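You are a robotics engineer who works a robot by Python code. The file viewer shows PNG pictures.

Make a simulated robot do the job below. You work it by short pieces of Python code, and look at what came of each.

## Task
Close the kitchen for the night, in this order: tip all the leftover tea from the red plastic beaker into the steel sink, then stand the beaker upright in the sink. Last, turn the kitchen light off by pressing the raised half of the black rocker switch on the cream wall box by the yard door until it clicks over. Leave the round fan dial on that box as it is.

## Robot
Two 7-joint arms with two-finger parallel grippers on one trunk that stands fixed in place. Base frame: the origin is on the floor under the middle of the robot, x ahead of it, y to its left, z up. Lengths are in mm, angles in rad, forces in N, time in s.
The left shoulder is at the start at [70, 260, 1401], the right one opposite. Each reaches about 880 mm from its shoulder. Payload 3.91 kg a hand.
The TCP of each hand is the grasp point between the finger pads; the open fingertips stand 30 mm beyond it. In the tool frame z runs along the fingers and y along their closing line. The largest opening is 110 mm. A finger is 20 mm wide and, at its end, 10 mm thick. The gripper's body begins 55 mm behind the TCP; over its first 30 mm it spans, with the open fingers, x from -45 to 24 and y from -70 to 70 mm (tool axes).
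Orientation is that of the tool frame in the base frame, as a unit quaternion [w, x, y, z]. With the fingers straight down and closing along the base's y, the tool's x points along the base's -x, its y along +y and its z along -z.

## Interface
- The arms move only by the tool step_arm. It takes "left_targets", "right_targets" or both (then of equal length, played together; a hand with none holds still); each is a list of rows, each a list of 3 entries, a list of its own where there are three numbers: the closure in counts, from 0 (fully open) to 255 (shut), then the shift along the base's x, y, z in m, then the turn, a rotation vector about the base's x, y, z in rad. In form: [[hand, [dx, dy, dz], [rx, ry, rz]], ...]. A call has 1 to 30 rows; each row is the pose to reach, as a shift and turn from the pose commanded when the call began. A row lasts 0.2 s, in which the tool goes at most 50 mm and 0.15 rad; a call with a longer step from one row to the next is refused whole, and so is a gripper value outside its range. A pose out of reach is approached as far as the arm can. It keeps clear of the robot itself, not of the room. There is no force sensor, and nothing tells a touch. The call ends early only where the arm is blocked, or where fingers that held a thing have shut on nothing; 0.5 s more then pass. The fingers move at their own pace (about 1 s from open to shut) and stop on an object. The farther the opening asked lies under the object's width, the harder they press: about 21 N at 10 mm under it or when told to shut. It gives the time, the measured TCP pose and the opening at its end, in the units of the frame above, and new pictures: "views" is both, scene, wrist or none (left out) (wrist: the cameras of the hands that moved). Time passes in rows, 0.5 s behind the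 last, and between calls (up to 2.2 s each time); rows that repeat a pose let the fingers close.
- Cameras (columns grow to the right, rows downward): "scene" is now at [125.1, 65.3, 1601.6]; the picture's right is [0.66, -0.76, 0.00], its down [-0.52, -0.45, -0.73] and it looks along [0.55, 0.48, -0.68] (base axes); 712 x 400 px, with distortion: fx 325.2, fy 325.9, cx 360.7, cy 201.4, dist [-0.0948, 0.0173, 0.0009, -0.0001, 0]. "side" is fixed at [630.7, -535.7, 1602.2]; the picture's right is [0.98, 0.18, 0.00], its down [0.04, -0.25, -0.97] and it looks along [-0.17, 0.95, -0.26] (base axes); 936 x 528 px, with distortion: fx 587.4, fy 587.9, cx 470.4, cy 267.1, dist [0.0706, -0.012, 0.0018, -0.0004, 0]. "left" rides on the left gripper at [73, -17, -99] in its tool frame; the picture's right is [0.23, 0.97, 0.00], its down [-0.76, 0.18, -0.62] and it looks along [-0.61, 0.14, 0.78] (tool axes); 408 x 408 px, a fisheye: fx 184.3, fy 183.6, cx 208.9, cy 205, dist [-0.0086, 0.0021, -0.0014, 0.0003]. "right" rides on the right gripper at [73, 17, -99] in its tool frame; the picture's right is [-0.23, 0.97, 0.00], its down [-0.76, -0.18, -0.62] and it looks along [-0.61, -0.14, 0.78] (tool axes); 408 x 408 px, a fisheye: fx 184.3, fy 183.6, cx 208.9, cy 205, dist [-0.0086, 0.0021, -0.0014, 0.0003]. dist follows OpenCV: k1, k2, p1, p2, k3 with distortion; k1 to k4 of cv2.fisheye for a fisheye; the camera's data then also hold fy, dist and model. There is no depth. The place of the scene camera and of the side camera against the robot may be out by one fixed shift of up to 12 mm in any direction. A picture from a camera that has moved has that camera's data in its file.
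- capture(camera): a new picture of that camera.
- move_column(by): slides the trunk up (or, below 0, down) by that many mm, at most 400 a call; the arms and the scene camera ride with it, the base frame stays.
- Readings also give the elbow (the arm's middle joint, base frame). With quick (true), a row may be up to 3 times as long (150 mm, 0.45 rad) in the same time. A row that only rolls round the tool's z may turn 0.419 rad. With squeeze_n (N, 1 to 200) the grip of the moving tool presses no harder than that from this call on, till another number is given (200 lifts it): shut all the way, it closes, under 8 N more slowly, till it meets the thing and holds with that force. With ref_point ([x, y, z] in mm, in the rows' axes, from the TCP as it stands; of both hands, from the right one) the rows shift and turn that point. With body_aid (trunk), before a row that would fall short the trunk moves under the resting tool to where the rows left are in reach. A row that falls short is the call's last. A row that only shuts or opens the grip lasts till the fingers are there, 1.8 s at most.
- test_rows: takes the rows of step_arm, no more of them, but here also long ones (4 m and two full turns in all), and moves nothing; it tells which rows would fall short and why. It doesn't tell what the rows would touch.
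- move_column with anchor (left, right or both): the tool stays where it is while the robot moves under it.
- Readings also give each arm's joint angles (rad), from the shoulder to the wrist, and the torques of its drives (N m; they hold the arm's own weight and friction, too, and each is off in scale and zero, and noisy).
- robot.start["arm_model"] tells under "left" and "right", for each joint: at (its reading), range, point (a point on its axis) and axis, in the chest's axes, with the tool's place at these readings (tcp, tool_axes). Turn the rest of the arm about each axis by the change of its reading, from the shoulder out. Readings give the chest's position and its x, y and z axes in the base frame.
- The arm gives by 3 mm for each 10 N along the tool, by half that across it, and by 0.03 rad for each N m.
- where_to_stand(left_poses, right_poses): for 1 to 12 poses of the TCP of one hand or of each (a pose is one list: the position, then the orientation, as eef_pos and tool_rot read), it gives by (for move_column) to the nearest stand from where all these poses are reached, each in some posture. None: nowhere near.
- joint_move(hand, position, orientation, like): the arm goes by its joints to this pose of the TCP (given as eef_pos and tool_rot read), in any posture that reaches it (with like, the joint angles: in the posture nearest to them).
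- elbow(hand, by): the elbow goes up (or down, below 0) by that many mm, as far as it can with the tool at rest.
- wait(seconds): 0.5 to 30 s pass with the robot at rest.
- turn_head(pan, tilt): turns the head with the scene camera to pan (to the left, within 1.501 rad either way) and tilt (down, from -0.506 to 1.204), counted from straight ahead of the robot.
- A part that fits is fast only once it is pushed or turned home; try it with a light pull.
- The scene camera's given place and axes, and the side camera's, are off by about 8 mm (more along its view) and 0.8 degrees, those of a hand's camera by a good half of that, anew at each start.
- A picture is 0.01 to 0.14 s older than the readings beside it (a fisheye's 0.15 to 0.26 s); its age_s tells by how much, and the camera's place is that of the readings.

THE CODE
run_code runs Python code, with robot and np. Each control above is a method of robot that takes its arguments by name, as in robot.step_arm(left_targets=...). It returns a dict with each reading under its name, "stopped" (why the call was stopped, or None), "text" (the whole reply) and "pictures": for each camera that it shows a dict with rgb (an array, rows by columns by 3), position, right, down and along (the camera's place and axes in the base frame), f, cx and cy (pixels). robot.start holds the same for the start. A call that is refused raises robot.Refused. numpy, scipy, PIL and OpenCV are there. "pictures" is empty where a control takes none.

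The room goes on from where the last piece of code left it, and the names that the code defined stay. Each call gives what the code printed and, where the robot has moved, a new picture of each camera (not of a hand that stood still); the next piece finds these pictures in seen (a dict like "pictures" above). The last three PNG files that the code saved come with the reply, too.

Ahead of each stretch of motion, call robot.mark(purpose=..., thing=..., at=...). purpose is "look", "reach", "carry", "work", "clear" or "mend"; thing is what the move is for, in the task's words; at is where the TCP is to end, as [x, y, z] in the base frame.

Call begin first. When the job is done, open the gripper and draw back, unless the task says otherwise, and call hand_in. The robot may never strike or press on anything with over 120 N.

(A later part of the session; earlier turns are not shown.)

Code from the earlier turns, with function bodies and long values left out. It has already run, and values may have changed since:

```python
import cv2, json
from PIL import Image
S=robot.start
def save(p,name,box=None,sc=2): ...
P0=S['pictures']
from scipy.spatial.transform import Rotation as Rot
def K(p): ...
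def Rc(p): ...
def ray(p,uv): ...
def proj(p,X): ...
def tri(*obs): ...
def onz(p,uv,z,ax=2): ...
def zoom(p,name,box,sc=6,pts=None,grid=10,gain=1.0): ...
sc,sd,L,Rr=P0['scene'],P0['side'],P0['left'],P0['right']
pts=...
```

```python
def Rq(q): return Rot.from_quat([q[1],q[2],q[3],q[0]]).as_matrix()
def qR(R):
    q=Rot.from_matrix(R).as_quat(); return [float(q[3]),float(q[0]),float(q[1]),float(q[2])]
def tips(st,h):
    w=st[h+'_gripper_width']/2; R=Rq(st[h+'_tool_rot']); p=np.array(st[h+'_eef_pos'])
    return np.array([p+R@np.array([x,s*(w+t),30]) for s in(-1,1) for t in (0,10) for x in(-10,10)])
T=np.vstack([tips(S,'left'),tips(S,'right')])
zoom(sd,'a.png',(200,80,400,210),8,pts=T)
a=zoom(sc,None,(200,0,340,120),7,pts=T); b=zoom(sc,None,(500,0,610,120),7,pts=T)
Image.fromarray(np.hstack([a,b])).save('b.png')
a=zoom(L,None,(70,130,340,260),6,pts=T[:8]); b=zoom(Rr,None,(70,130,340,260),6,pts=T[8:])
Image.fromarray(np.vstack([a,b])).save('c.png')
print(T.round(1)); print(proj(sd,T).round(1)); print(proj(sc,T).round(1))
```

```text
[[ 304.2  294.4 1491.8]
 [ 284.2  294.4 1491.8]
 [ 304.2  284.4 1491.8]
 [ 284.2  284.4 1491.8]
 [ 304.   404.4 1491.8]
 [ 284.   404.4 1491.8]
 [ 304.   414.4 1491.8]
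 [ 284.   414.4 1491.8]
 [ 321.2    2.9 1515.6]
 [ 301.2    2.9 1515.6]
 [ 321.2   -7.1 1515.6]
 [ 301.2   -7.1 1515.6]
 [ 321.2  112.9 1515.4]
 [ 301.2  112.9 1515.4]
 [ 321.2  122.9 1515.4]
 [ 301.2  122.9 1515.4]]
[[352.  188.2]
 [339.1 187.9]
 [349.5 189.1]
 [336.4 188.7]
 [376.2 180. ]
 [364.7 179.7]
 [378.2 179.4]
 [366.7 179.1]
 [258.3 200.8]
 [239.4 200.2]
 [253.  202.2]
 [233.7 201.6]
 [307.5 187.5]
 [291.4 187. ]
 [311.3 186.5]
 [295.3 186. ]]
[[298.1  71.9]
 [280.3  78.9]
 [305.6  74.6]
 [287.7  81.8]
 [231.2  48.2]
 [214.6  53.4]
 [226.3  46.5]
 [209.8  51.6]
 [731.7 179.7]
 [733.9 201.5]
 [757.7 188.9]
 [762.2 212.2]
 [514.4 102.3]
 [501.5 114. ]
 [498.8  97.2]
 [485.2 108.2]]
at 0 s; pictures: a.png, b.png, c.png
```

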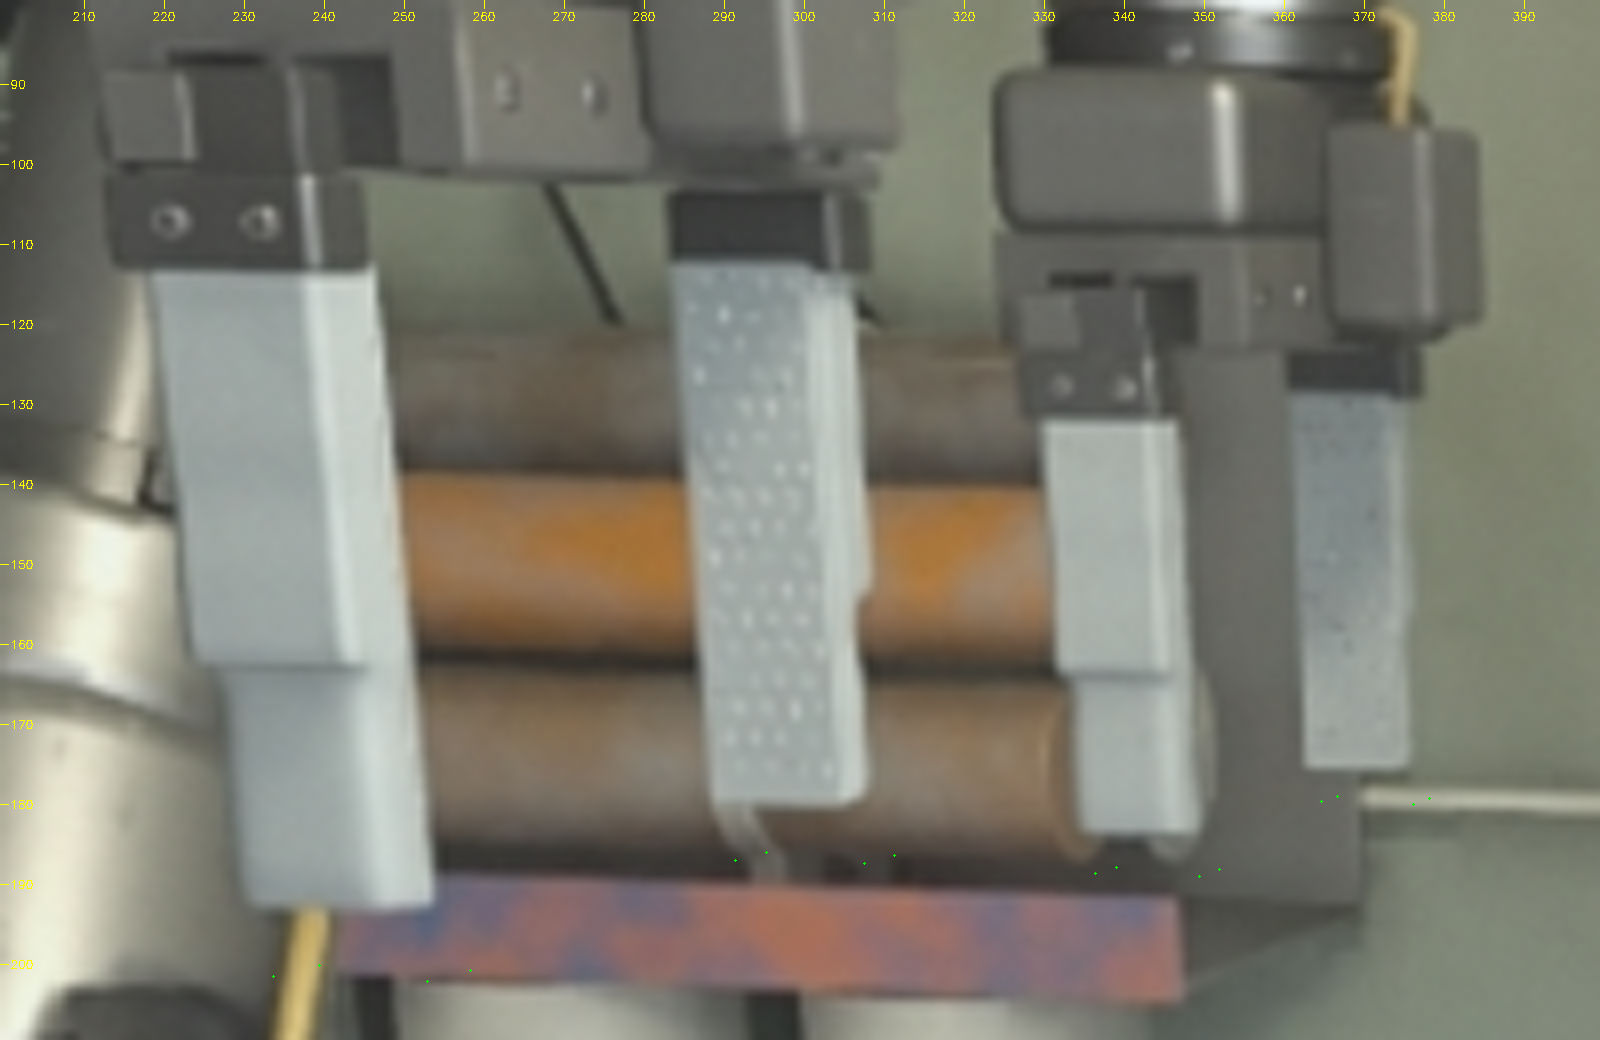

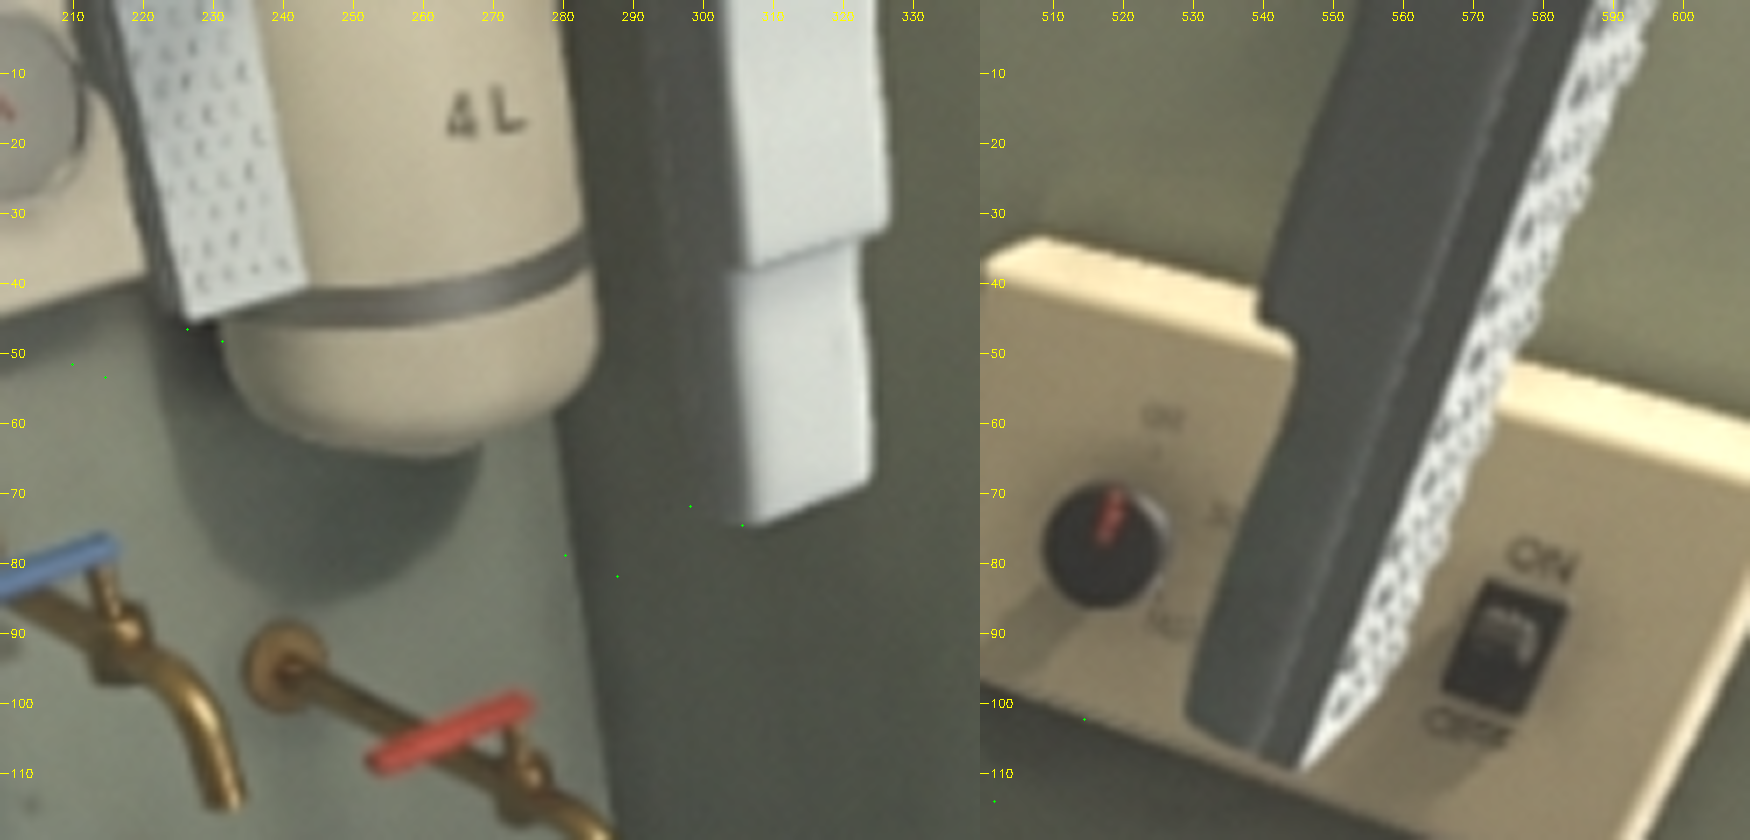

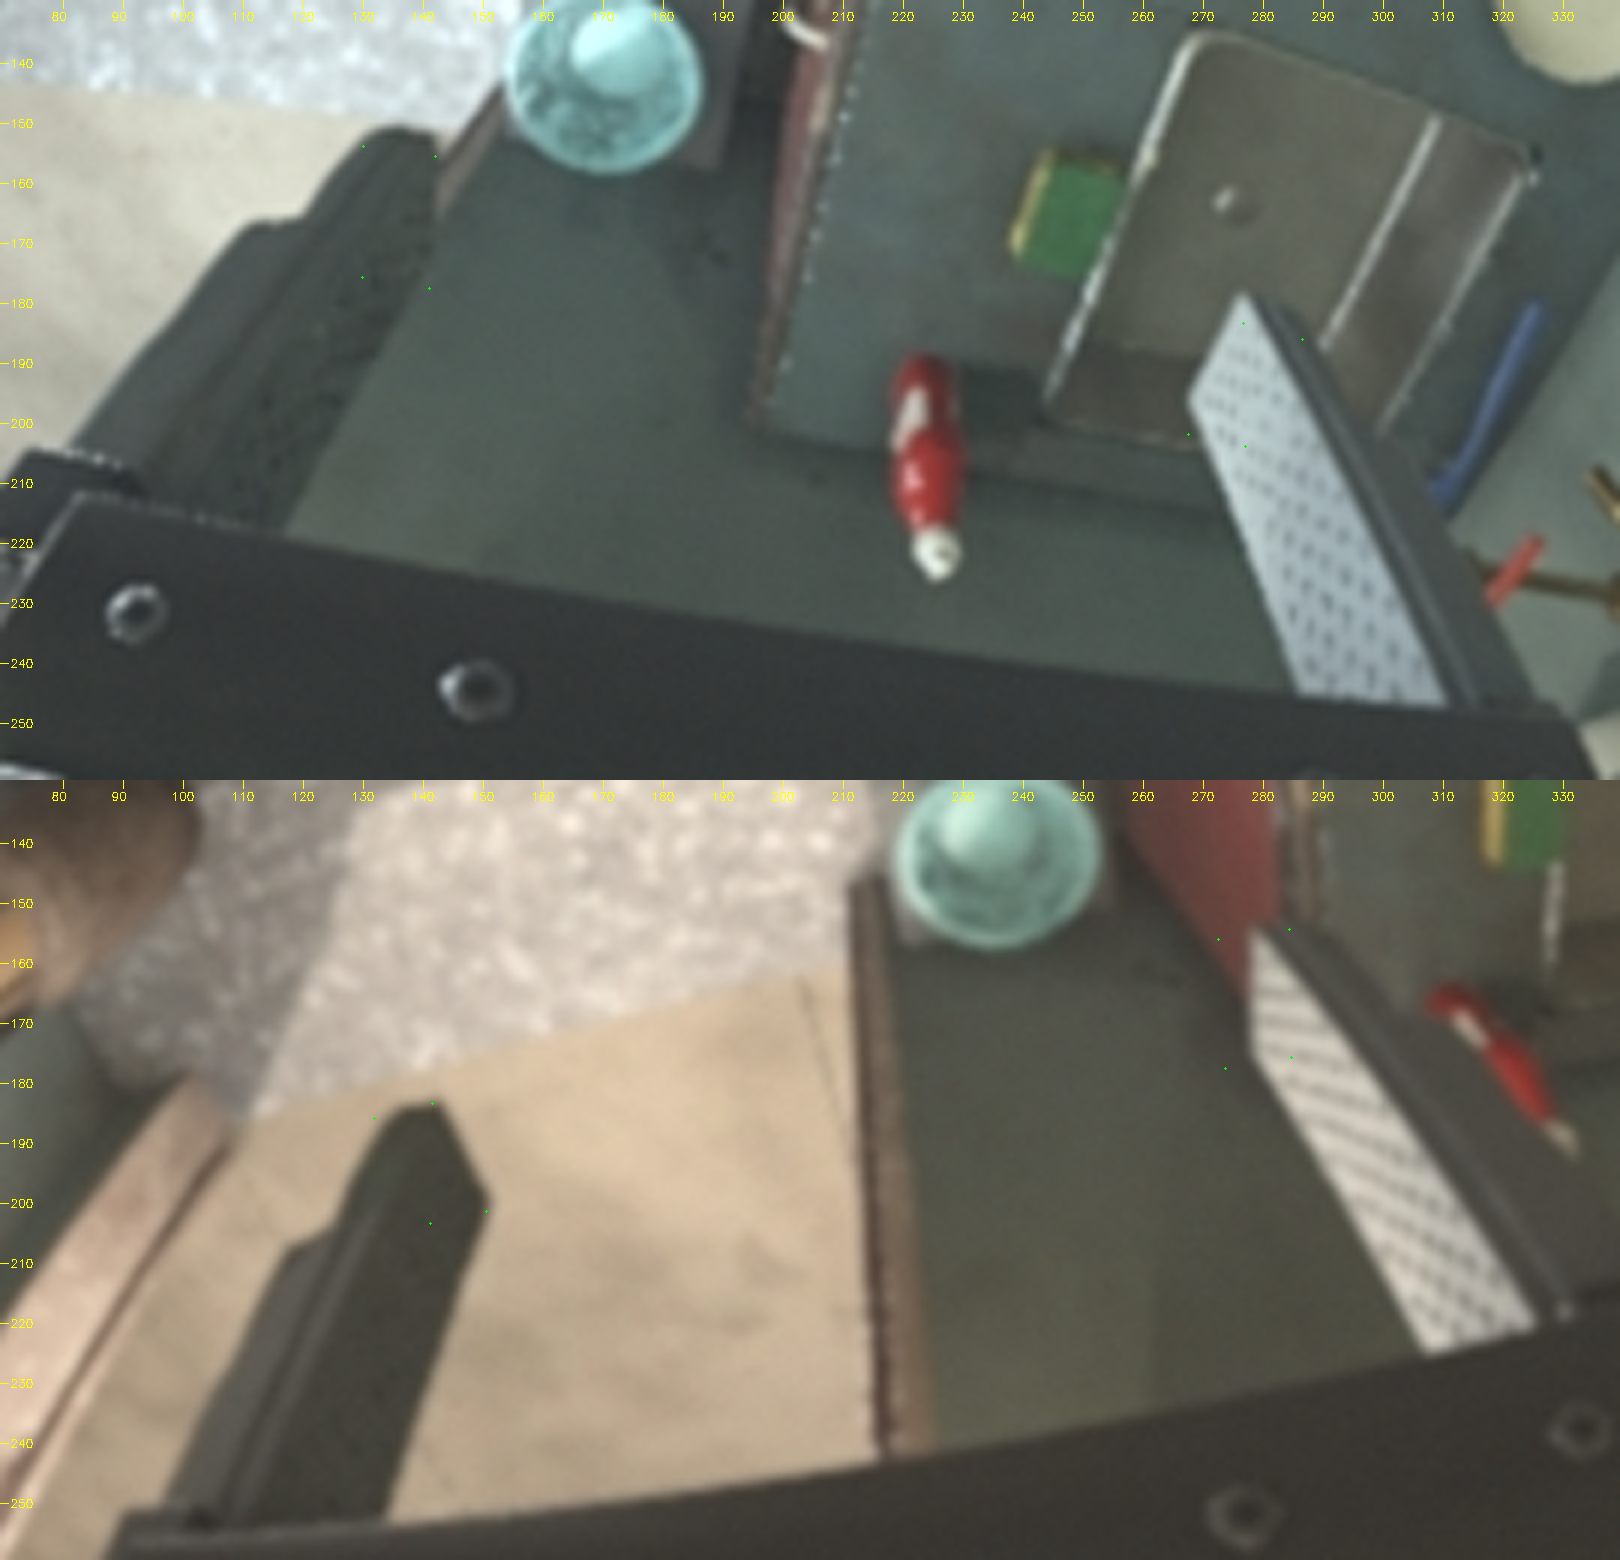

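```python
from scipy.optimize import least_squares
known={'side':[(4,(374,175.6)),(5,(362.8,175.4)),(0,(349.5,183.3)),(3,(334.3,183.7)),(12,(304.5,180)),(13,(288.6,179.7)),(8,(253.6,192.3)),(11,(230.0,193.2))],
'scene':[(4,(243.5,40.3)),(5,(226.3,45.5)),(2,(324.7,68.2)),(3,(306.5,75.3)),(13,(545.3,110)),(12,(557.5,98.5))],
'left':[(5,(276.5,178)),(4,(267.3,196.5)),(1,(142.3,152)),(0,(141.7,173))],
'right':[(13,(278,153.5)),(12,(278.3,175.5)),(9,(143,183)),(8,(151.3,200.5))]}
names=['scene','side','left','right']
def corr(p,c):
    q=dict(p); R=Rc(p); q['position']=np.array(p['position'])+R@c[:3]; R2=R@Rot.from_rotvec(c[3:]).as_matrix()
    q['right'],q['down'],q['along']=R2.T; return q
nm={id(P0[n]):n for n in names}
keys=list(pts); X0=np.array([tri(*pts[k])[0] for k in keys])
def res(x,show=False):
    C={n:corr(P0[n],x[6*i:6*i+6]) for i,n in enumerate(names)}; X=dict(zip(keys,x[24:].reshape(-1,3))); r=[]
    for i,n in enumerate(names):
        sp,sa=(10,.012) if i<2 else (4,.007)
        r+=list(x[6*i:6*i+3]/sp)+list(x[6*i+3:6*i+6]/sa)
        for j,uv in known[n]:
            s=np.hypot(.6,.7*C[n]['f']/np.linalg.norm(T[j]-C[n]['position']))
            e=(proj(C[n],T[j])[0]-uv); r+=list(e/s)
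            if show: print(n,j,e.round(1))
    for k in keys:
        es=[]
        for p,uv in pts[k]:
            e=proj(C[nm[id(p)]],X[k])[0]-uv; r+=list(e/.7); es.append(e.round(1))
        if show: print(k,X[k].round(1),es)
    for k in('sinkBL','sinkBR','sinkFR','spongeFL'): r.append((X[k][2]-X['sinkFL'][2])/1.5)
    r.append((X['boxBR'][2]-X['boxBL'][2])/1.5); r.append((X['boxTR'][2]-X['boxTL'][2])/1.5)
    return np.array(r)
sol=least_squares(res,np.r_[np.zeros(24),X0.ravel()],x_scale=np.r_[np.tile([1,1,1,.001,.001,.001],4),np.ones(X0.size)],loss='soft_l1')
res(sol.x,True); CC={n:sol.x[6*i:6*i+6] for i,n in enumerate(names)}; print({n:c.round(4) for n,c in CC.items()})
C0={n:corr(P0[n],CC[n]) for n in names}; X=dict(zip(keys,sol.x[24:].reshape(-1,3)))
```

```text
scene 4 [ 0.4 -0.2]
scene 5 [ 0.4 -0.3]
scene 2 [-0.2 -0.5]
scene 3 [-0.4 -0.4]
scene 13 [0.3 1. ]
scene 12 [-0.7  0.3]
side 4 [ 0.1 -0. ]
side 5 [-0.4 -0. ]
side 0 [ 0.2 -0.2]
side 3 [-0.3 -0.1]
side 12 [0.2 0.4]
side 13 [-0.3  0.3]
side 8 [ 1. -0.]
side 11 [-0.6 -0.2]
left 5 [-0.2 -0.2]
left 4 [ 0.1 -0. ]
left 1 [ 0.2 -0.4]
left 0 [-0.   0.6]
right 13 [-0.5  0.3]
right 12 [-0.   0.2]
right 9 [-0.4 -0.9]
right 8 [0.5 0.2]
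sinkFL [376.8 639.4 834.4] [array([0.5, 0.3]), array([ 0.1, -0.4]), array([ 0.1, -0.1]), array([ 0.1, -0.5])]
sinkBL [376.6 997.3 834.9] [array([-0.3,  0.3]), array([0.4, 0.2]), array([ 0.1, -0. ])]
sinkBR [775.8 995.3 834.2] [array([ 0.2, -0.5]), array([-0.2,  0.1])]
sinkFR [769.2 640.8 834.4] [array([-0.3,  0. ]), array([-0.4,  0.2])]
beakertop [224.9 498.  949. ] [array([-0.1, -0.3]), array([-0. ,  0.1]), array([ 0. , -0.3]), array([-0.3,  0.3])]
bottletop [ 756.4  529.2 1057.4] [array([ 0. , -0.1]), array([-0.2,  0.2]), array([0.1, 1.2])]
spongeFL [510.  561.8 834.5] [array([0. , 0.6]), array([ 0.3, -0.2]), array([ 0.1, -0.2])]
drain [567.  806.5 690.3] [array([0.4, 0.2]), array([ 0.2, -0.5]), array([1.3, 0.2])]
tap1 [ 508.2  927.4 1138.8] [array([ 0.1, -0.1]), array([-0.1,  0.1]), array([ 0.1, -0. ])]
tap2 [ 657.7  877.8 1026.4] [array([ 0. , -0.7]), array([-0.2,  0.4])]
tap1wall [ 509.  1150.4 1188.2] [array([-0.1, -0. ]), array([-0.1,  0.2]), array([-0.1,  0.4])]
tap2wall [ 657.5 1143.6 1080.4] [array([-0. , -0.2]), array([-0. ,  0.2]), array([-0.1, -0. ])]
tap1handle [ 435.7  988.4 1232.5] [array([-0.1,  0.6]), array([ 0.2, -0.5]), array([-0.2,  0.1])]
tap2handle [ 585.1  941.5 1120.7] [array([-0.3,  0.6]), array([ 0.2, -0.3]), array([-0.4,  0.2])]
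dial [ 784.3  262.5 1348.7] [array([-0. ,  0.2]), array([ 0. , -0.1])]
lever [ 782.3  158.3 1358.5] [array([-0. ,  0.1]), array([ 0. , -0.1])]
boxBR [ 809.6  111.7 1289.7] [array([-0. , -0.1]), array([-0. ,  0.1])]
boxBL [ 809.4  324.1 1289.5] [array([ 0. , -0.2]), array([-0.1,  0.1])]
boxTL [ 810.5  323.7 1401.9] [array([-0.1,  0.4]), array([ 0.1, -0.1])]
boxTR [ 809.9  111.5 1401.3] [array([ 0.1, -0.1]), array([-0. , -0.1])]
plateBR [ 806.8  146.9 1329.8] [array([-0.,  0.]), array([ 0., -0.])]
plateTL [ 805.6  168.4 1362.3] [array([ 0. , -0.3]), array([-0.1,  0.2])]
floorBR [745.6 980.4 680.8] [array([ 0. , -0.1]), array([-0.,  0.])]
plate [205.9 946.3 853.3] [array([ 0., -0.]), array([-0., -0.])]
{'scene': array([-1.49134e+01, -2.30280e+00,  1.50697e+01, -6.00000e-03,
       -8.40000e-03, -1.01000e-02]), 'side': array([-3.78970e+00,  9.72680e+00,  1.06558e+01,  3.80000e-03,
        5.20000e-03,  2.90000e-03]), 'left': array([ 1.8510e-01,  3.6059e+00, -9.9980e-01, -4.0000e-03, -3.1000e-03,
        1.1400e-02]), 'right': array([-4.7207e+00,  7.6380e-01,  4.2789e+00, -4.0000e-04,  1.2100e-02,
        6.1000e-03])}
at 0 s; pictures: none, as the robot has not moved
```

```python
B=np.array([224.9,498.0]); zc=834.5
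def circ(c,r,z,n=40):
    a=np.linspace(0,2*np.pi,n,endpoint=False); return np.stack([c[0]+r*np.cos(a),c[1]+r*np.sin(a),np.full(n,z)],1)
prof=[(0,22),(28,30.5),(57,38),(85,41),(114.5,43)]
Q=np.vstack([circ(B,r,zc+h) for h,r in prof])
a=zoom(C0['side'],None,(325,420,400,505),11,pts=Q,gain=1.3); b=zoom(C0['scene'],None,(215,270,290,355),11,pts=Q,gain=1.3)
Image.fromarray(np.hstack([a,b])).save('a.png')
a=zoom(C0['side'],None,(325,420,400,505),11,gain=1.3); b=zoom(C0['scene'],None,(215,270,290,355),11,gain=1.3)
Image.fromarray(np.hstack([a,b])).save('b.png')
cs,cd,cl,cr=[C0[n] for n in names]
print('basket FR',tri((cd,(322,424)),(cl,(279,68.5))))
print('basket BR',tri((cd,(367,369)),(cl,(339,101))))
print('counter edge',onz(cs,(331,310),zc),onz(cs,(431,215),zc), 'corner',onz(cs,(291,134),zc),onz(cd,(637,377),zc))
print('sponge',[onz(cs,uv,zc+32) for uv in[(312,229),(333,214),(347,223),(326,238)]])
for y in (980,1040,1080):
    print('filters',y,[onz(cd,uv,y,1) for uv in[(326,303),(347,204),(370,192),(607,265),(530,222)]])
zoom(cd,'c.png',(150,100,680,528),3,grid=20)
```

```text
basket FR (array([103.7, 563.4, 934. ]), [4.2, 4.2])
basket BR (array([104.8, 862.1, 929.5]), [0.8, 0.8])
counter edge [376.  407.5 834.5] [828.4 402.6 834.5] corner [ 840.  1129.7  834.5] [ 835.5 1143.4  834.5]
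sponge [array([511.9, 623. , 866.5]), array([597.9, 620.6, 866.5]), array([599.4, 561.8, 866.5]), array([515.6, 566.6, 866.5])]
filters 980 [array([ -53.2,  980. , 1067.9]), array([  25.6,  980. , 1353.4]), array([  92. ,  980. , 1387.4]), array([ 721.6,  980. , 1212.3]), array([ 521.6,  980. , 1318.8])]
filters 1040 [array([ -80.2, 1040. , 1047.2]), array([   1.7, 1040. , 1344. ]), array([  70.8, 1040. , 1379.3]), array([ 725.4, 1040. , 1197.3]), array([ 517.5, 1040. , 1308. ])]
filters 1080 [array([ -98.2, 1080. , 1033.3]), array([ -14.2, 1080. , 1337.7]), array([  56.7, 1080. , 1374. ]), array([ 728. , 1080. , 1187.2]), array([ 514.7, 1080. , 1300.8])]
at 0 s; pictures: a.png, b.png, c.png
```

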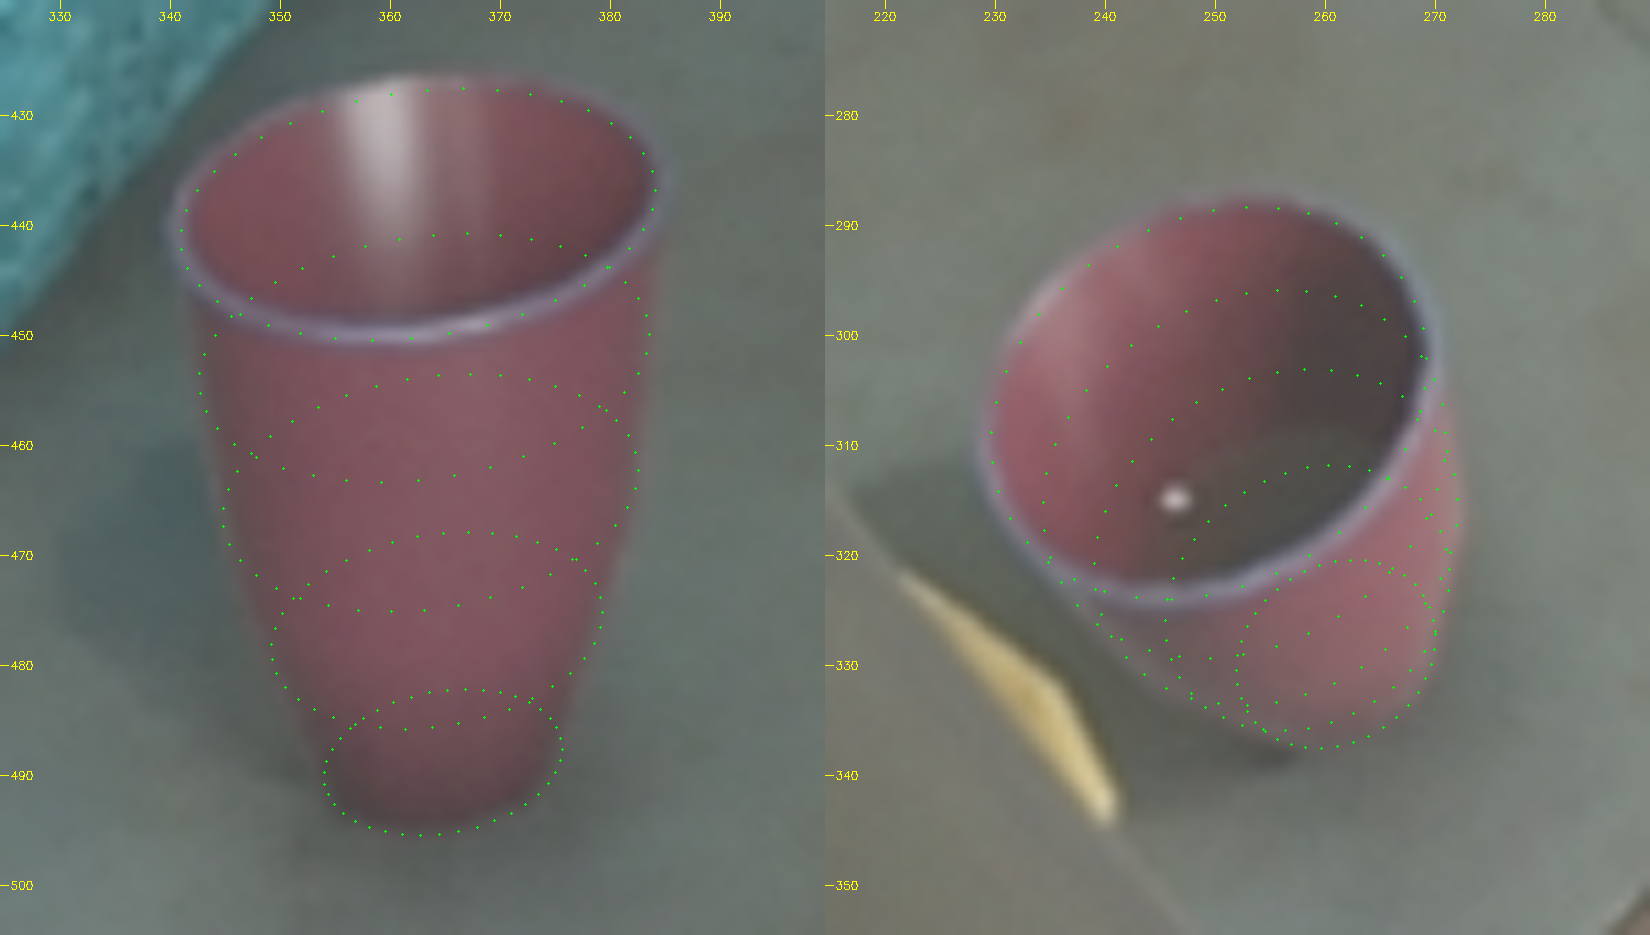

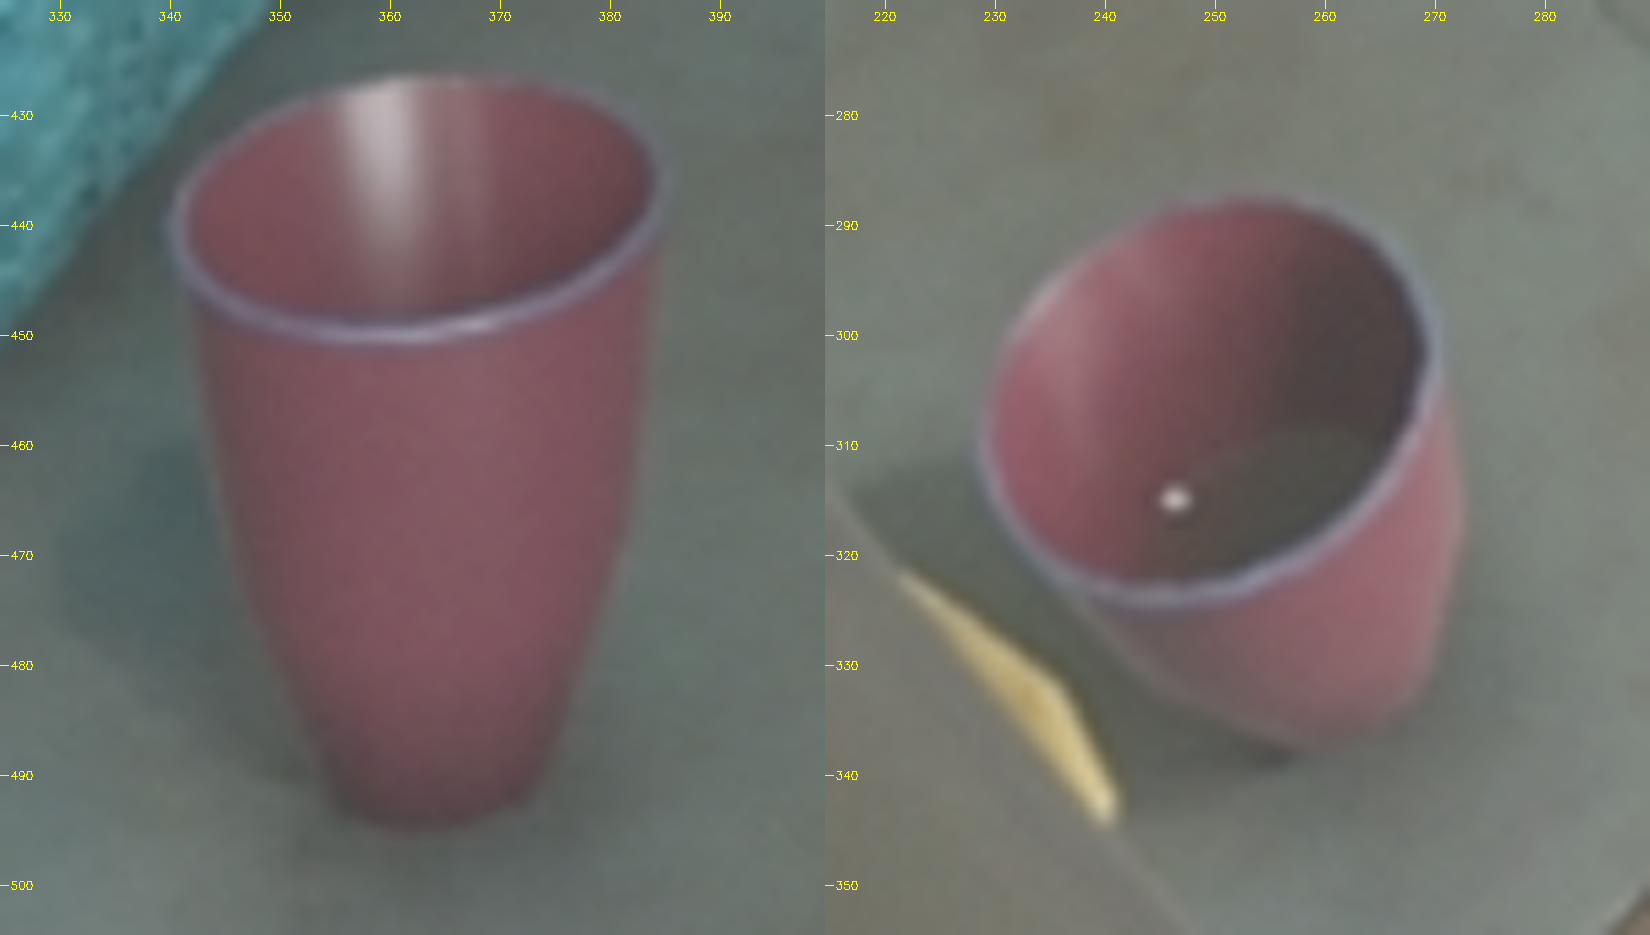

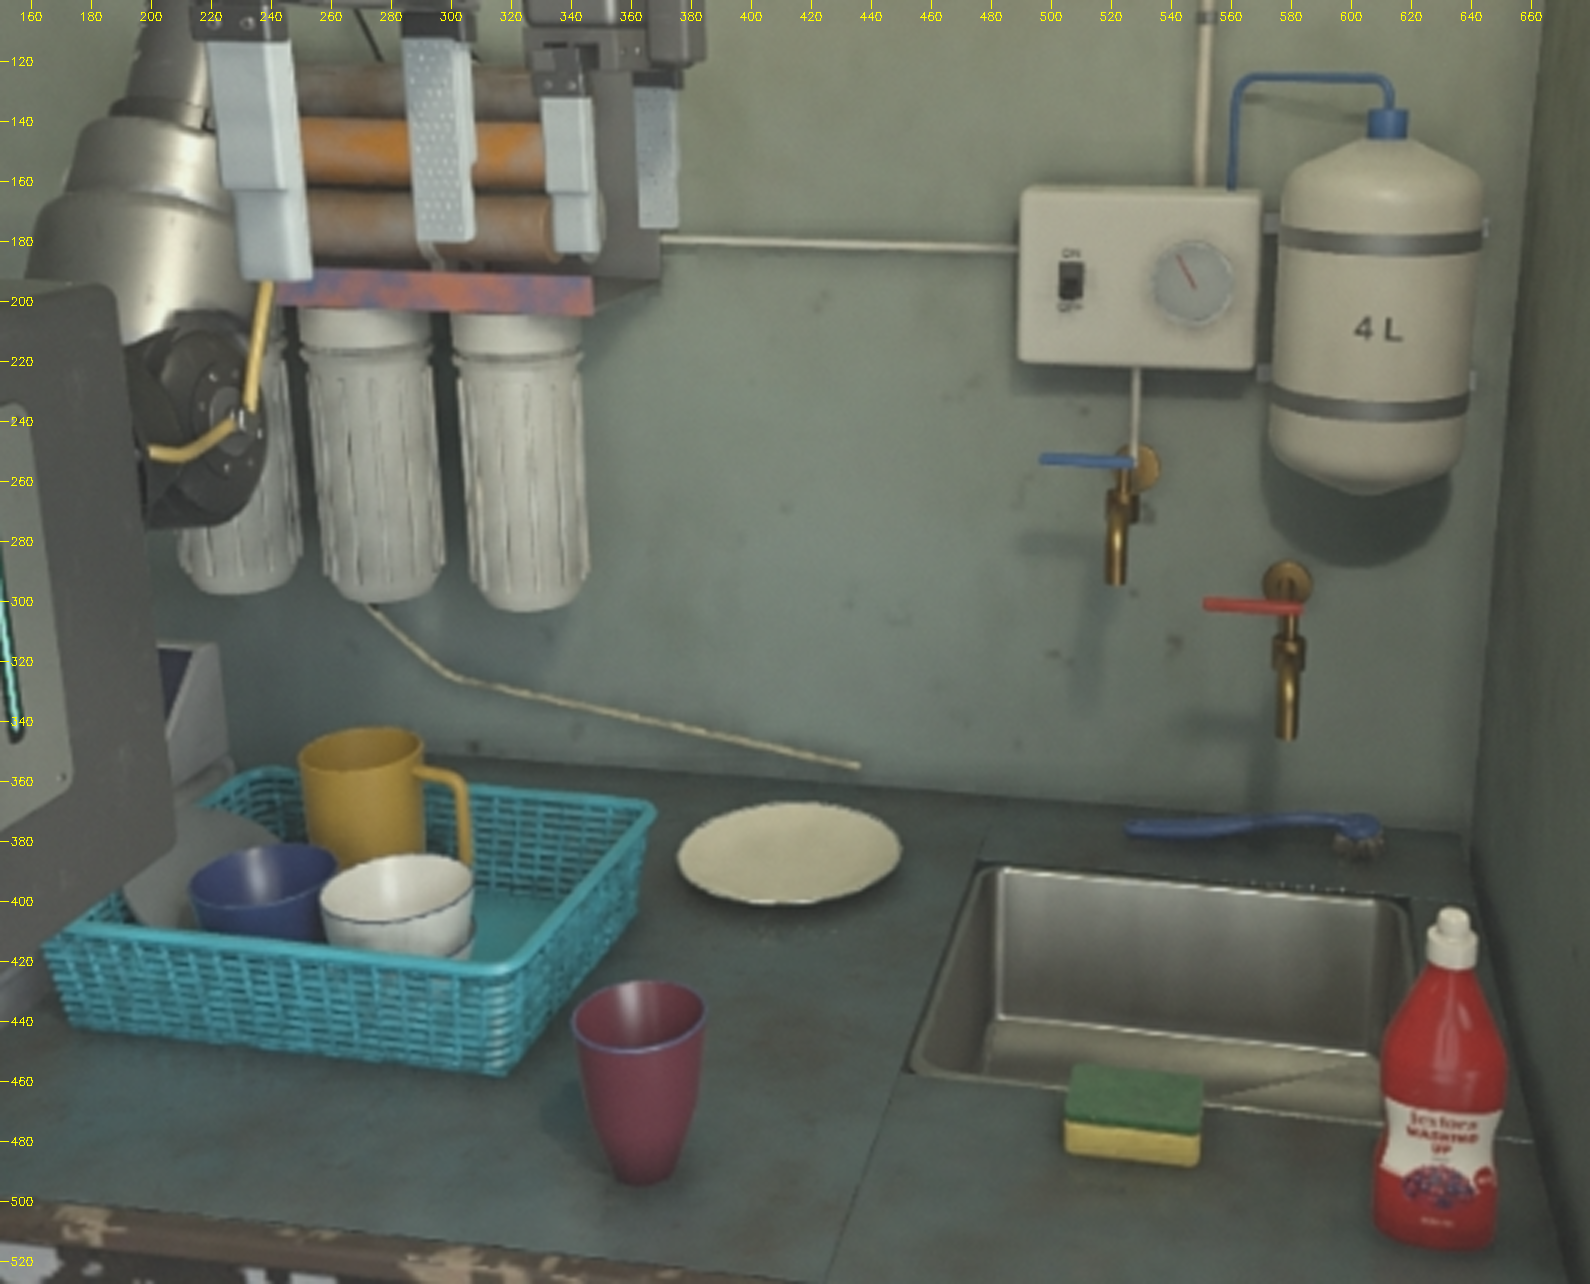

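```python
AM=S['arm_model']
def fk(h,q,cz):
    m=AM[h]; R=np.eye(3); t=np.zeros(3); P=[];A=[]
    for i in range(7):
        p=np.array(m['point'][i]); a=np.array(m['axis'][i]); a=a/np.linalg.norm(a)
        P.append(R@p+t); A.append(R@a)
        Ri=Rot.from_rotvec(a*(q[i]-m['at'][i])).as_matrix()
        t=t+R@(p-Ri@p); R=R@Ri
    o=np.array([0,0,cz])
    return R@np.array(m['tcp'])+t+o, R@np.array(m['tool_axes']).T, np.array(P)+o, np.array(A)
def ik(h,p,R,cz,q0,it=60,null=0.0):
    q=np.array(q0,float); lo,hi=np.array(AM[h]['range']).T
    for k in range(it):
        x,Rx,P,A=fk(h,q,cz); e=np.r_[(p-x)/300,Rot.from_matrix(R@Rx.T).as_rotvec()]
        if np.linalg.norm(e)<2e-4 and (null==0 or k>3): break
        J=np.vstack([np.cross(A,x-P).T/300,A.T])
        m=(q-(lo+hi)/2)/((hi-lo)/2); W=np.diag(np.clip(1-m**6,.01,1))
        Jp=W@J.T@np.linalg.inv(J@W@J.T+1e-4*np.eye(6)); dq=Jp@e
        if null and k<3: dq+=(np.eye(7)-Jp@J)@(-null*m**5)
        dq*=min(1,.3/np.abs(dq).max()); q=np.clip(q+dq,lo,hi)
    return q,np.linalg.norm(e)
def toolR(yaw,pitch,roll=0):
    y,p=np.radians([yaw,pitch]); z=np.array([np.cos(y)*np.cos(p),np.sin(y)*np.cos(p),-np.sin(p)])
    x=np.array([np.cos(y)*np.sin(p),np.sin(y)*np.sin(p),np.cos(p)])
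    return np.array([x,np.cross(z,x),z]).T@Rot.from_rotvec([0,0,np.radians(roll)]).as_matrix()
qL=np.array(S['left_joint angles']); pL=np.array(S['left_eef_pos'])
def follow(h,W,q,show=True,null=.1):
    # W rows: x,y,z,yaw,pitch,roll,cz
    W=np.array(W,float)
    for a,b in zip(W[:-1],W[1:]):
        em=0
        for s in np.linspace(0,1,21)[1:]:
            w=a+(b-a)*s; q,e=ik(h,w[:3],toolR(*w[3:6]),w[6],q,null=null); em=max(em,e)
        if show: print(b.round(0),q.round(2),'err %.3f'%em,'elbow',fk(h,q,b[6])[2][3].round(0))
    return q
np.set_printoptions(suppress=True,linewidth=180)
for cz,yw in[(1401,55),(1250,55),(1220,20),(1220,90),(1220,55)]:
    print(cz,yw)
    follow('left',[[*(pL+[0,0,cz-1401]),180,90,0,cz],[225-70*np.cos(np.radians(yw)),498-70*np.sin(np.radians(yw)),985,yw,43,0,cz],[220,492,928,yw,43,0,cz],[240,510,990,yw,43,0,cz],[520,790,980,50,43,0,1220],[540,810,900,50,18,150,1220],[520,820,900,50,43,0,1220],[510,820,779,52,43,0,1220]],qL)
```

```text
1401 55
[ 185.  441.  985.   55.   43.    0. 1401.] [-1.15  2.33 -0.18  2.51  0.05 -2.01  0.27] err 1.075 elbow [ 315.  539. 1477.]
[ 220.  492.  928.   55.   43.    0. 1401.] [-1.15  2.28 -0.17  2.45 -0.07 -2.01  0.36] err 1.150 elbow [ 304.  551. 1472.]
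[ 240.  510.  990.   55.   43.    0. 1401.] [-1.15  2.17 -0.18  2.43 -0.1  -1.76  0.13] err 1.134 elbow [ 273.  576. 1458.]
[ 520.  790.  980.   50.   43.    0. 1220.] [ 0.46  1.26 -0.19  1.3  -0.92 -0.77 -1.31] err 0.447 elbow [ 151.  618. 1124.]
[ 540.  810.  900.   50.   18.  150. 1220.] [ 1.64  1.15 -2.57  1.22  0.1  -0.78 -3.  ] err 0.430 elbow [ 243.  598. 1207.]
[ 520.  820.  900.   50.   43.    0. 1220.] [ 1.07  1.33 -1.42  1.12 -0.53 -0.43 -1.06] err 0.246 elbow [ 177.  620. 1167.]
[ 510.  820.  779.   52.   43.    0. 1220.] [ 0.78  1.13 -1.33  0.83 -0.29 -0.35 -1.08] err 0.000 elbow [ 207.  590. 1091.]
1250 55
[ 185.  441.  985.   55.   43.    0. 1250.] [-0.01  1.58 -1.17  2.51 -0.26 -2.01 -0.47] err 0.949 elbow [  82.  639. 1225.]
[ 220.  492.  928.   55.   43.    0. 1250.] [ 0.88  1.56 -1.97  2.51 -0.33 -1.76 -0.42] err 0.611 elbow [  87.  638. 1220.]
[ 240.  510.  990.   55.   43.    0. 1250.] [-1.15  2.57 -0.52  2.51 -0.11 -1.61  0.46] err 0.396 elbow [ 363.  479. 1352.]
[ 520.  790.  980.   50.   43.    0. 1220.] [-0.84  2.03  0.05  1.38 -0.42 -0.3  -0.45] err 0.314 elbow [ 217.  598. 1311.]
[ 540.  810.  900.   50.   18.  150. 1220.] [-1.15  2.22 -0.08  1.27  0.03 -0.83 -2.74] err 0.470 elbow [ 289.  563. 1284.]
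[ 520.  820.  900.   50.   43.    0. 1220.] [-1.15  2.07  0.11  1.16 -0.19 -0.23 -0.37] err 0.448 elbow [ 251.  590. 1267.]
[ 510.  820.  779.   52.   43.    0. 1220.] [-1.15  2.06  0.13  1.08 -0.06 -0.27 -0.28] err 0.752 elbow [ 248.  592. 1266.]
1220 20
[ 159.  474.  985.   20.   43.    0. 1220.] [ 1.2   2.57 -2.35  2.51  0.24 -0.52 -2.06] err 1.171 elbow [-223.  484. 1310.]
[ 220.  492.  928.   20.   43.    0. 1220.] [ 1.65  2.38 -2.44  2.51 -0.   -0.77 -1.93] err 0.490 elbow [-186.  537. 1176.]
[ 240.  510.  990.   20.   43.    0. 1220.] [ 1.16  2.25 -1.96  2.51 -0.   -0.73 -1.58] err 0.315 elbow [-132.  573. 1294.]
[ 520.  790.  980.   50.   43.    0. 1220.] [ 0.82  1.38 -0.8   1.32 -0.85 -0.63 -1.1 ] err 0.232 elbow [ 152.  628. 1173.]
[ 540.  810.  900.   50.   18.  150. 1220.] [ 1.64  1.15 -2.57  1.22  0.1  -0.78 -3.  ] err 0.430 elbow [ 243.  598. 1207.]
[ 520.  820.  900.   50.   43.    0. 1220.] [ 1.07  1.33 -1.42  1.12 -0.53 -0.43 -1.06] err 0.246 elbow [ 177.  620. 1167.]
[ 510.  820.  779.   52.   43.    0. 1220.] [ 0.78  1.13 -1.33  0.83 -0.29 -0.35 -1.08] err 0.000 elbow [ 207.  590. 1091.]
1220 90
[ 225.  428.  985.   90.   43.    0. 1220.] [-1.15  2.57  0.54  2.51 -1.47 -0.17  2.51] err 0.779 elbow [ 379.  453. 1329.]
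[ 220.  492.  928.   90.   43.    0. 1220.] [-1.15  2.57  0.19  2.51 -1.47 -0.62  2.47] err 0.777 elbow [ 375.  461. 1323.]
[ 240.  510.  990.   90.   43.    0. 1220.] [-1.15  2.57  0.19  2.51 -1.47 -0.49  2.2 ] err 0.704 elbow [ 375.  461. 1323.]
[ 520.  790.  980.   50.   43.    0. 1220.] [-0.84  2.01  0.1   1.38 -0.44 -0.31 -0.49] err 0.305 elbow [ 211.  602. 1306.]
[ 540.  810.  900.   50.   18.  150. 1220.] [-1.15  2.22 -0.08  1.27  0.03 -0.83 -2.74] err 0.470 elbow [ 289.  563. 1284.]
[ 520.  820.  900.   50.   43.    0. 1220.] [-1.15  2.07  0.11  1.16 -0.19 -0.23 -0.37] err 0.448 elbow [ 251.  590. 1267.]
[ 510.  820.  779.   52.   43.    0. 1220.] [-1.15  2.06  0.13  1.08 -0.06 -0.27 -0.28] err 0.752 elbow [ 248.  592. 1266.]
1220 55
[ 185.  441.  985.   55.   43.    0. 1220.] [-0.09  1.74 -1.08  2.51 -0.17 -2.01 -0.48] err 1.120 elbow [  88.  637. 1257.]
[ 220.  492.  928.   55.   43.    0. 1220.] [-1.15  2.09 -0.28  2.51 -0.11 -1.79 -0.03] err 0.733 elbow [ 248.  592. 1267.]
[ 240.  510.  990.   55.   43.    0. 1220.] [-0.94  2.57 -0.59  2.51 -0.19 -1.54  0.45] err 0.519 elbow [ 334.  480. 1381.]
[ 520.  790.  980.   50.   43.    0. 1220.] [-0.84  2.03  0.05  1.38 -0.42 -0.3  -0.46] err 0.432 elbow [ 216.  598. 1311.]
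[ 540.  810.  900.   50.   18.  150. 1220.] [-1.15  2.22 -0.08  1.27  0.03 -0.83 -2.74] err 0.470 elbow [ 289.  563. 1284.]
[ 520.  820.  900.   50.   43.    0. 1220.] [-1.15  2.07  0.11  1.16 -0.19 -0.23 -0.37] err 0.448 elbow [ 251.  590. 1267.]
[ 510.  820.  779.   52.   43.    0. 1220.] [-1.15  2.06  0.13  1.08 -0.06 -0.27 -0.28] err 0.752 elbow [ 248.  592. 1266.]
at 0 s; pictures: none, as the robot has not moved
```

```python
def rv2m(v):
    t=np.linalg.norm(v)
    if t<1e-12: return np.eye(3)
    k=v/t; Kk=np.array([[0,-k[2],k[1]],[k[2],0,-k[0]],[-k[1],k[0],0]]); return np.eye(3)+np.sin(t)*Kk+(1-np.cos(t))*Kk@Kk
AMn={h:{k:np.array(v,float) for k,v in AM[h].items()} for h in AM}
def fk(h,q,cz):
    m=AMn[h]; R=np.eye(3); t=np.array([0,0,float(cz)]); P=[];A=[]
    for i in range(7):
        p=m['point'][i]; a=m['axis'][i]
        P.append(R@p+t); A.append(R@a); Ri=rv2m(a*(q[i]-m['at'][i]))
        t=t+R@(p-Ri@p); R=R@Ri
    return R@m['tcp']+t, R@m['tool_axes'].T, np.array(P), np.array(A)
from scipy.optimize import lsq_linear
def ik(h,p,R,cz,q0,it=40,null=0.0):
    q=np.array(q0,float); lo,hi=AMn[h]['range'].T
    for k in range(it):
        x,Rx,P,A=fk(h,q,cz); e=np.r_[(p-x)/300,Rot.from_matrix(R@Rx.T).as_rotvec()]
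        if np.linalg.norm(e)<3e-4 and (null==0 or k>2): break
        J=np.vstack([np.cross(A,x-P).T/300,A.T]); m=(q-(lo+hi)/2)/((hi-lo)/2)
        d0=-null*m**5 if k<2 else np.zeros(7)
        q=q+lsq_linear(np.vstack([J,.03*np.eye(7)]),np.r_[e,.03*d0],bounds=(np.maximum(lo-q,-.3)-1e-9,np.minimum(hi-q,.3)+1e-9),method='bvls').x
    return q,np.linalg.norm(e)
rng=np.random.default_rng(0)
def allik(h,p,R,cz,n=25):
    lo,hi=AMn[h]['range'].T; out=[]
    for i in range(n):
        q,e=ik(h,np.array(p,float),R,cz,rng.uniform(lo,hi))
        if e<1e-3: out.append(q)
    for q in sorted(out,key=lambda q:q[2])[::max(1,len(out)//8)]: print('  ',q.round(2),fk(h,q,cz)[2][3].round(0))
    return out
for nme,p,R,cz in[('grasp',[220,492,928],toolR(55,43),1401),('grasp',[220,492,928],toolR(55,43),1300),('pour',[540,810,900],toolR(50,18,150),1200),('pour-',[540,810,900],toolR(50,18,-150),1200),('place',[510,820,779],toolR(52,43),1200)]:
    print(nme,cz); allik('left',p,R,cz)
print(fk('left',np.zeros(7),0))
```

```text
grasp 1401
   [ 1.04  1.03 -2.56  2.21 -0.33 -1.71  0.13] [ 236.  577. 1273.]
   [ 0.49  1.18 -1.71  2.2  -0.88 -1.73  0.23] [ 147.  598. 1246.]
   [ 0.41  1.18 -1.6   2.2  -0.93 -1.74  0.24] [ 137.  598. 1242.]
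   [ 0.05  1.14 -1.1   2.19 -1.21 -1.75  0.29] [  93.  592. 1218.]
   [-0.6   0.63 -0.49  2.18  1.47 -0.92 -2.82] [ -86.  471. 1127.]
   [-0.69  0.34 -0.1   2.19  1.05 -0.88 -2.88] [-136.  382. 1106.]
   [-0.59 -0.17  0.47  2.21  0.38 -0.84 -3.  ] [-115.  208. 1074.]
   [ 0.98  0.16  2.53  2.18  1.46 -1.77 -0.19] [ 363.  338. 1173.]
   [ 0.98  0.16  2.54  2.18  1.45 -1.77 -0.19] [ 364.  339. 1174.]
   [ 1.    0.18  2.57  2.18  1.41 -1.77 -0.19] [ 366.  346. 1179.]
grasp 1300
pour 1200
   [ 1.17  1.32 -1.87  1.26  0.14 -0.76  2.57] [ 180.  619. 1143.]
   [ 0.82  1.32 -1.4   1.26  0.15 -0.74  2.4 ] [ 164.  619. 1120.]
   [ 0.27  1.19 -0.54  1.25  0.16 -0.7   2.  ] [ 137.  605. 1057.]
   [ 0.17  1.08 -0.26  1.25  0.16 -0.68  1.78] [ 131.  590. 1023.]
   [ 0.16  0.85  0.13  1.26  0.13 -0.64  1.36] [139. 547. 961.]
   [ 0.16  0.83  0.16  1.26  0.13 -0.63  1.31] [142. 542. 956.]
   [ 0.19  0.76  0.26  1.26  0.12 -0.62  1.2 ] [149. 527. 942.]
   [ 0.28  0.6   0.5   1.26  0.07 -0.6   0.87] [179. 485. 914.]
   [ 0.32  0.54  0.58  1.26  0.06 -0.6   0.76] [193. 470. 908.]
   [ 0.47  0.38  0.87  1.26 -0.01 -0.59  0.38] [244. 423. 905.]
   [ 0.65  0.28  1.14  1.26 -0.06 -0.6   0.04] [295. 391. 924.]
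   [ 0.66  0.27  1.15  1.26 -0.06 -0.6   0.02] [298. 389. 925.]
   [ 0.66  0.27  1.16  1.26 -0.07 -0.6   0.01] [299. 388. 926.]
   [ 1.04  0.21  1.7   1.26 -0.15 -0.65 -0.67] [ 382.  369. 1013.]
   [ 1.25  0.26  1.99  1.25 -0.16 -0.69 -1.05] [ 406.  384. 1075.]
pour- 1200
   [ 1.29  1.31 -2.05  1.26  0.13 -0.76  1.59] [ 187.  618. 1152.]
   [ 1.28  1.31 -2.03  1.26  0.13 -0.76  1.58] [ 186.  618. 1151.]
   [ 1.06  1.32 -1.72  1.26  0.14 -0.75  1.47] [ 174.  619. 1136.]
   [ 0.92  1.32 -1.53  1.26  0.15 -0.75  1.4 ] [ 168.  619. 1127.]
   [ 0.67  1.31 -1.19  1.25  0.16 -0.73  1.28] [ 157.  618. 1108.]
   [ 0.15  0.98 -0.07  1.26  0.15 -0.66  0.54] [132. 572. 993.]
   [ 0.16  0.87  0.1   1.26  0.14 -0.64  0.34] [138. 550. 965.]
   [ 0.41  0.44  0.76  1.26  0.02 -0.59 -0.52] [223. 440. 903.]
   [ 0.48  0.38  0.88  1.26 -0.01 -0.59 -0.68] [247. 421. 905.]
   [ 0.49  0.37  0.89  1.26 -0.01 -0.59 -0.7 ] [249. 420. 906.]
   [ 0.79  0.23  1.35  1.26 -0.1  -0.61 -1.27] [332. 375. 950.]
   [ 0.9   0.21  1.5   1.26 -0.12 -0.63 -1.46] [356. 369. 975.]
   [ 1.08  0.21  1.75  1.26 -0.15 -0.66 -1.78] [ 387.  370. 1023.]
place 1200
   [ 1.39  1.07 -2.56  0.93 -0.15 -0.26 -0.41] [ 260.  583. 1139.]
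   [ 0.46  1.1  -0.61  0.9  -0.37 -0.5  -1.48] [ 176.  588. 1042.]
   [ 0.33  0.99 -0.2   0.9  -0.36 -0.59 -1.79] [ 168.  572. 1007.]
   [ 0.29  0.84  0.15  0.91 -0.31 -0.68 -2.16] [171. 546. 971.]
   [ 0.51  0.48  0.86  0.93  0.06 -0.79  3.  ] [245. 457. 927.]
   [ 0.51  0.48  0.86  0.93  0.06 -0.79  3.  ] [245. 457. 927.]
   [ 0.51  0.48  0.86  0.93  0.06 -0.79  2.99] [247. 456. 927.]
   [ 0.56  0.45  0.95  0.93  0.12 -0.78  2.83] [262. 447. 931.]
   [ 0.66  0.4   1.11  0.92  0.21 -0.75  2.55] [288. 434. 943.]
   [ 0.9   0.37  1.5   0.9   0.34 -0.63  1.96] [339. 426. 990.]
   [ 0.91  0.37  1.52  0.9   0.35 -0.62  1.94] [341. 427. 993.]
   [ 0.92  0.37  1.54  0.9   0.35 -0.62  1.92] [342. 427. 995.]
   [ 1.12  0.42  1.89  0.9   0.37 -0.49  1.45] [ 365.  441. 1045.]
   [ 1.39  0.63  2.56  0.92  0.23 -0.29  0.67] [ 356.  498. 1123.]
(array([  70.04262921,  260.12174756, -877.9655355 ]), array([[-1.00000028,  0.00005467,  0.00012839],
       [ 0.0000547 ,  1.00000022,  0.0002268 ],
       [-0.00012838,  0.00022702, -1.00000001]]), array([[  69.9       ,  187.5       ,    0.1       ],
       [  69.89838091,  259.89999998,    0.1000908 ],
       [  69.94791979,  259.97012771, -113.41701199],
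       [ 100.96056315,  259.98880471, -378.34871188],
       [  70.00503594,  259.99978748, -610.41220581],
       [  70.04595796,  260.08906488, -687.96554458],
       [  70.06579637,  260.09109867, -742.96554097]]), array([[ 0.        , -1.        , -0.0002    ],
       [ 0.99999183,  0.00002236,  0.0001864 ],
       [-0.00018088, -0.00014032,  0.99997285],
       [-0.00006346, -1.00000244, -0.00010061],
       [ 1.00005041, -0.00007096,  0.00017031],
       [-0.00006424, -1.00000231, -0.000237  ],
       [-0.00012839, -0.0002268 ,  1.00000001]]))
at 0 s; pictures: none, as the robot has not moved
```

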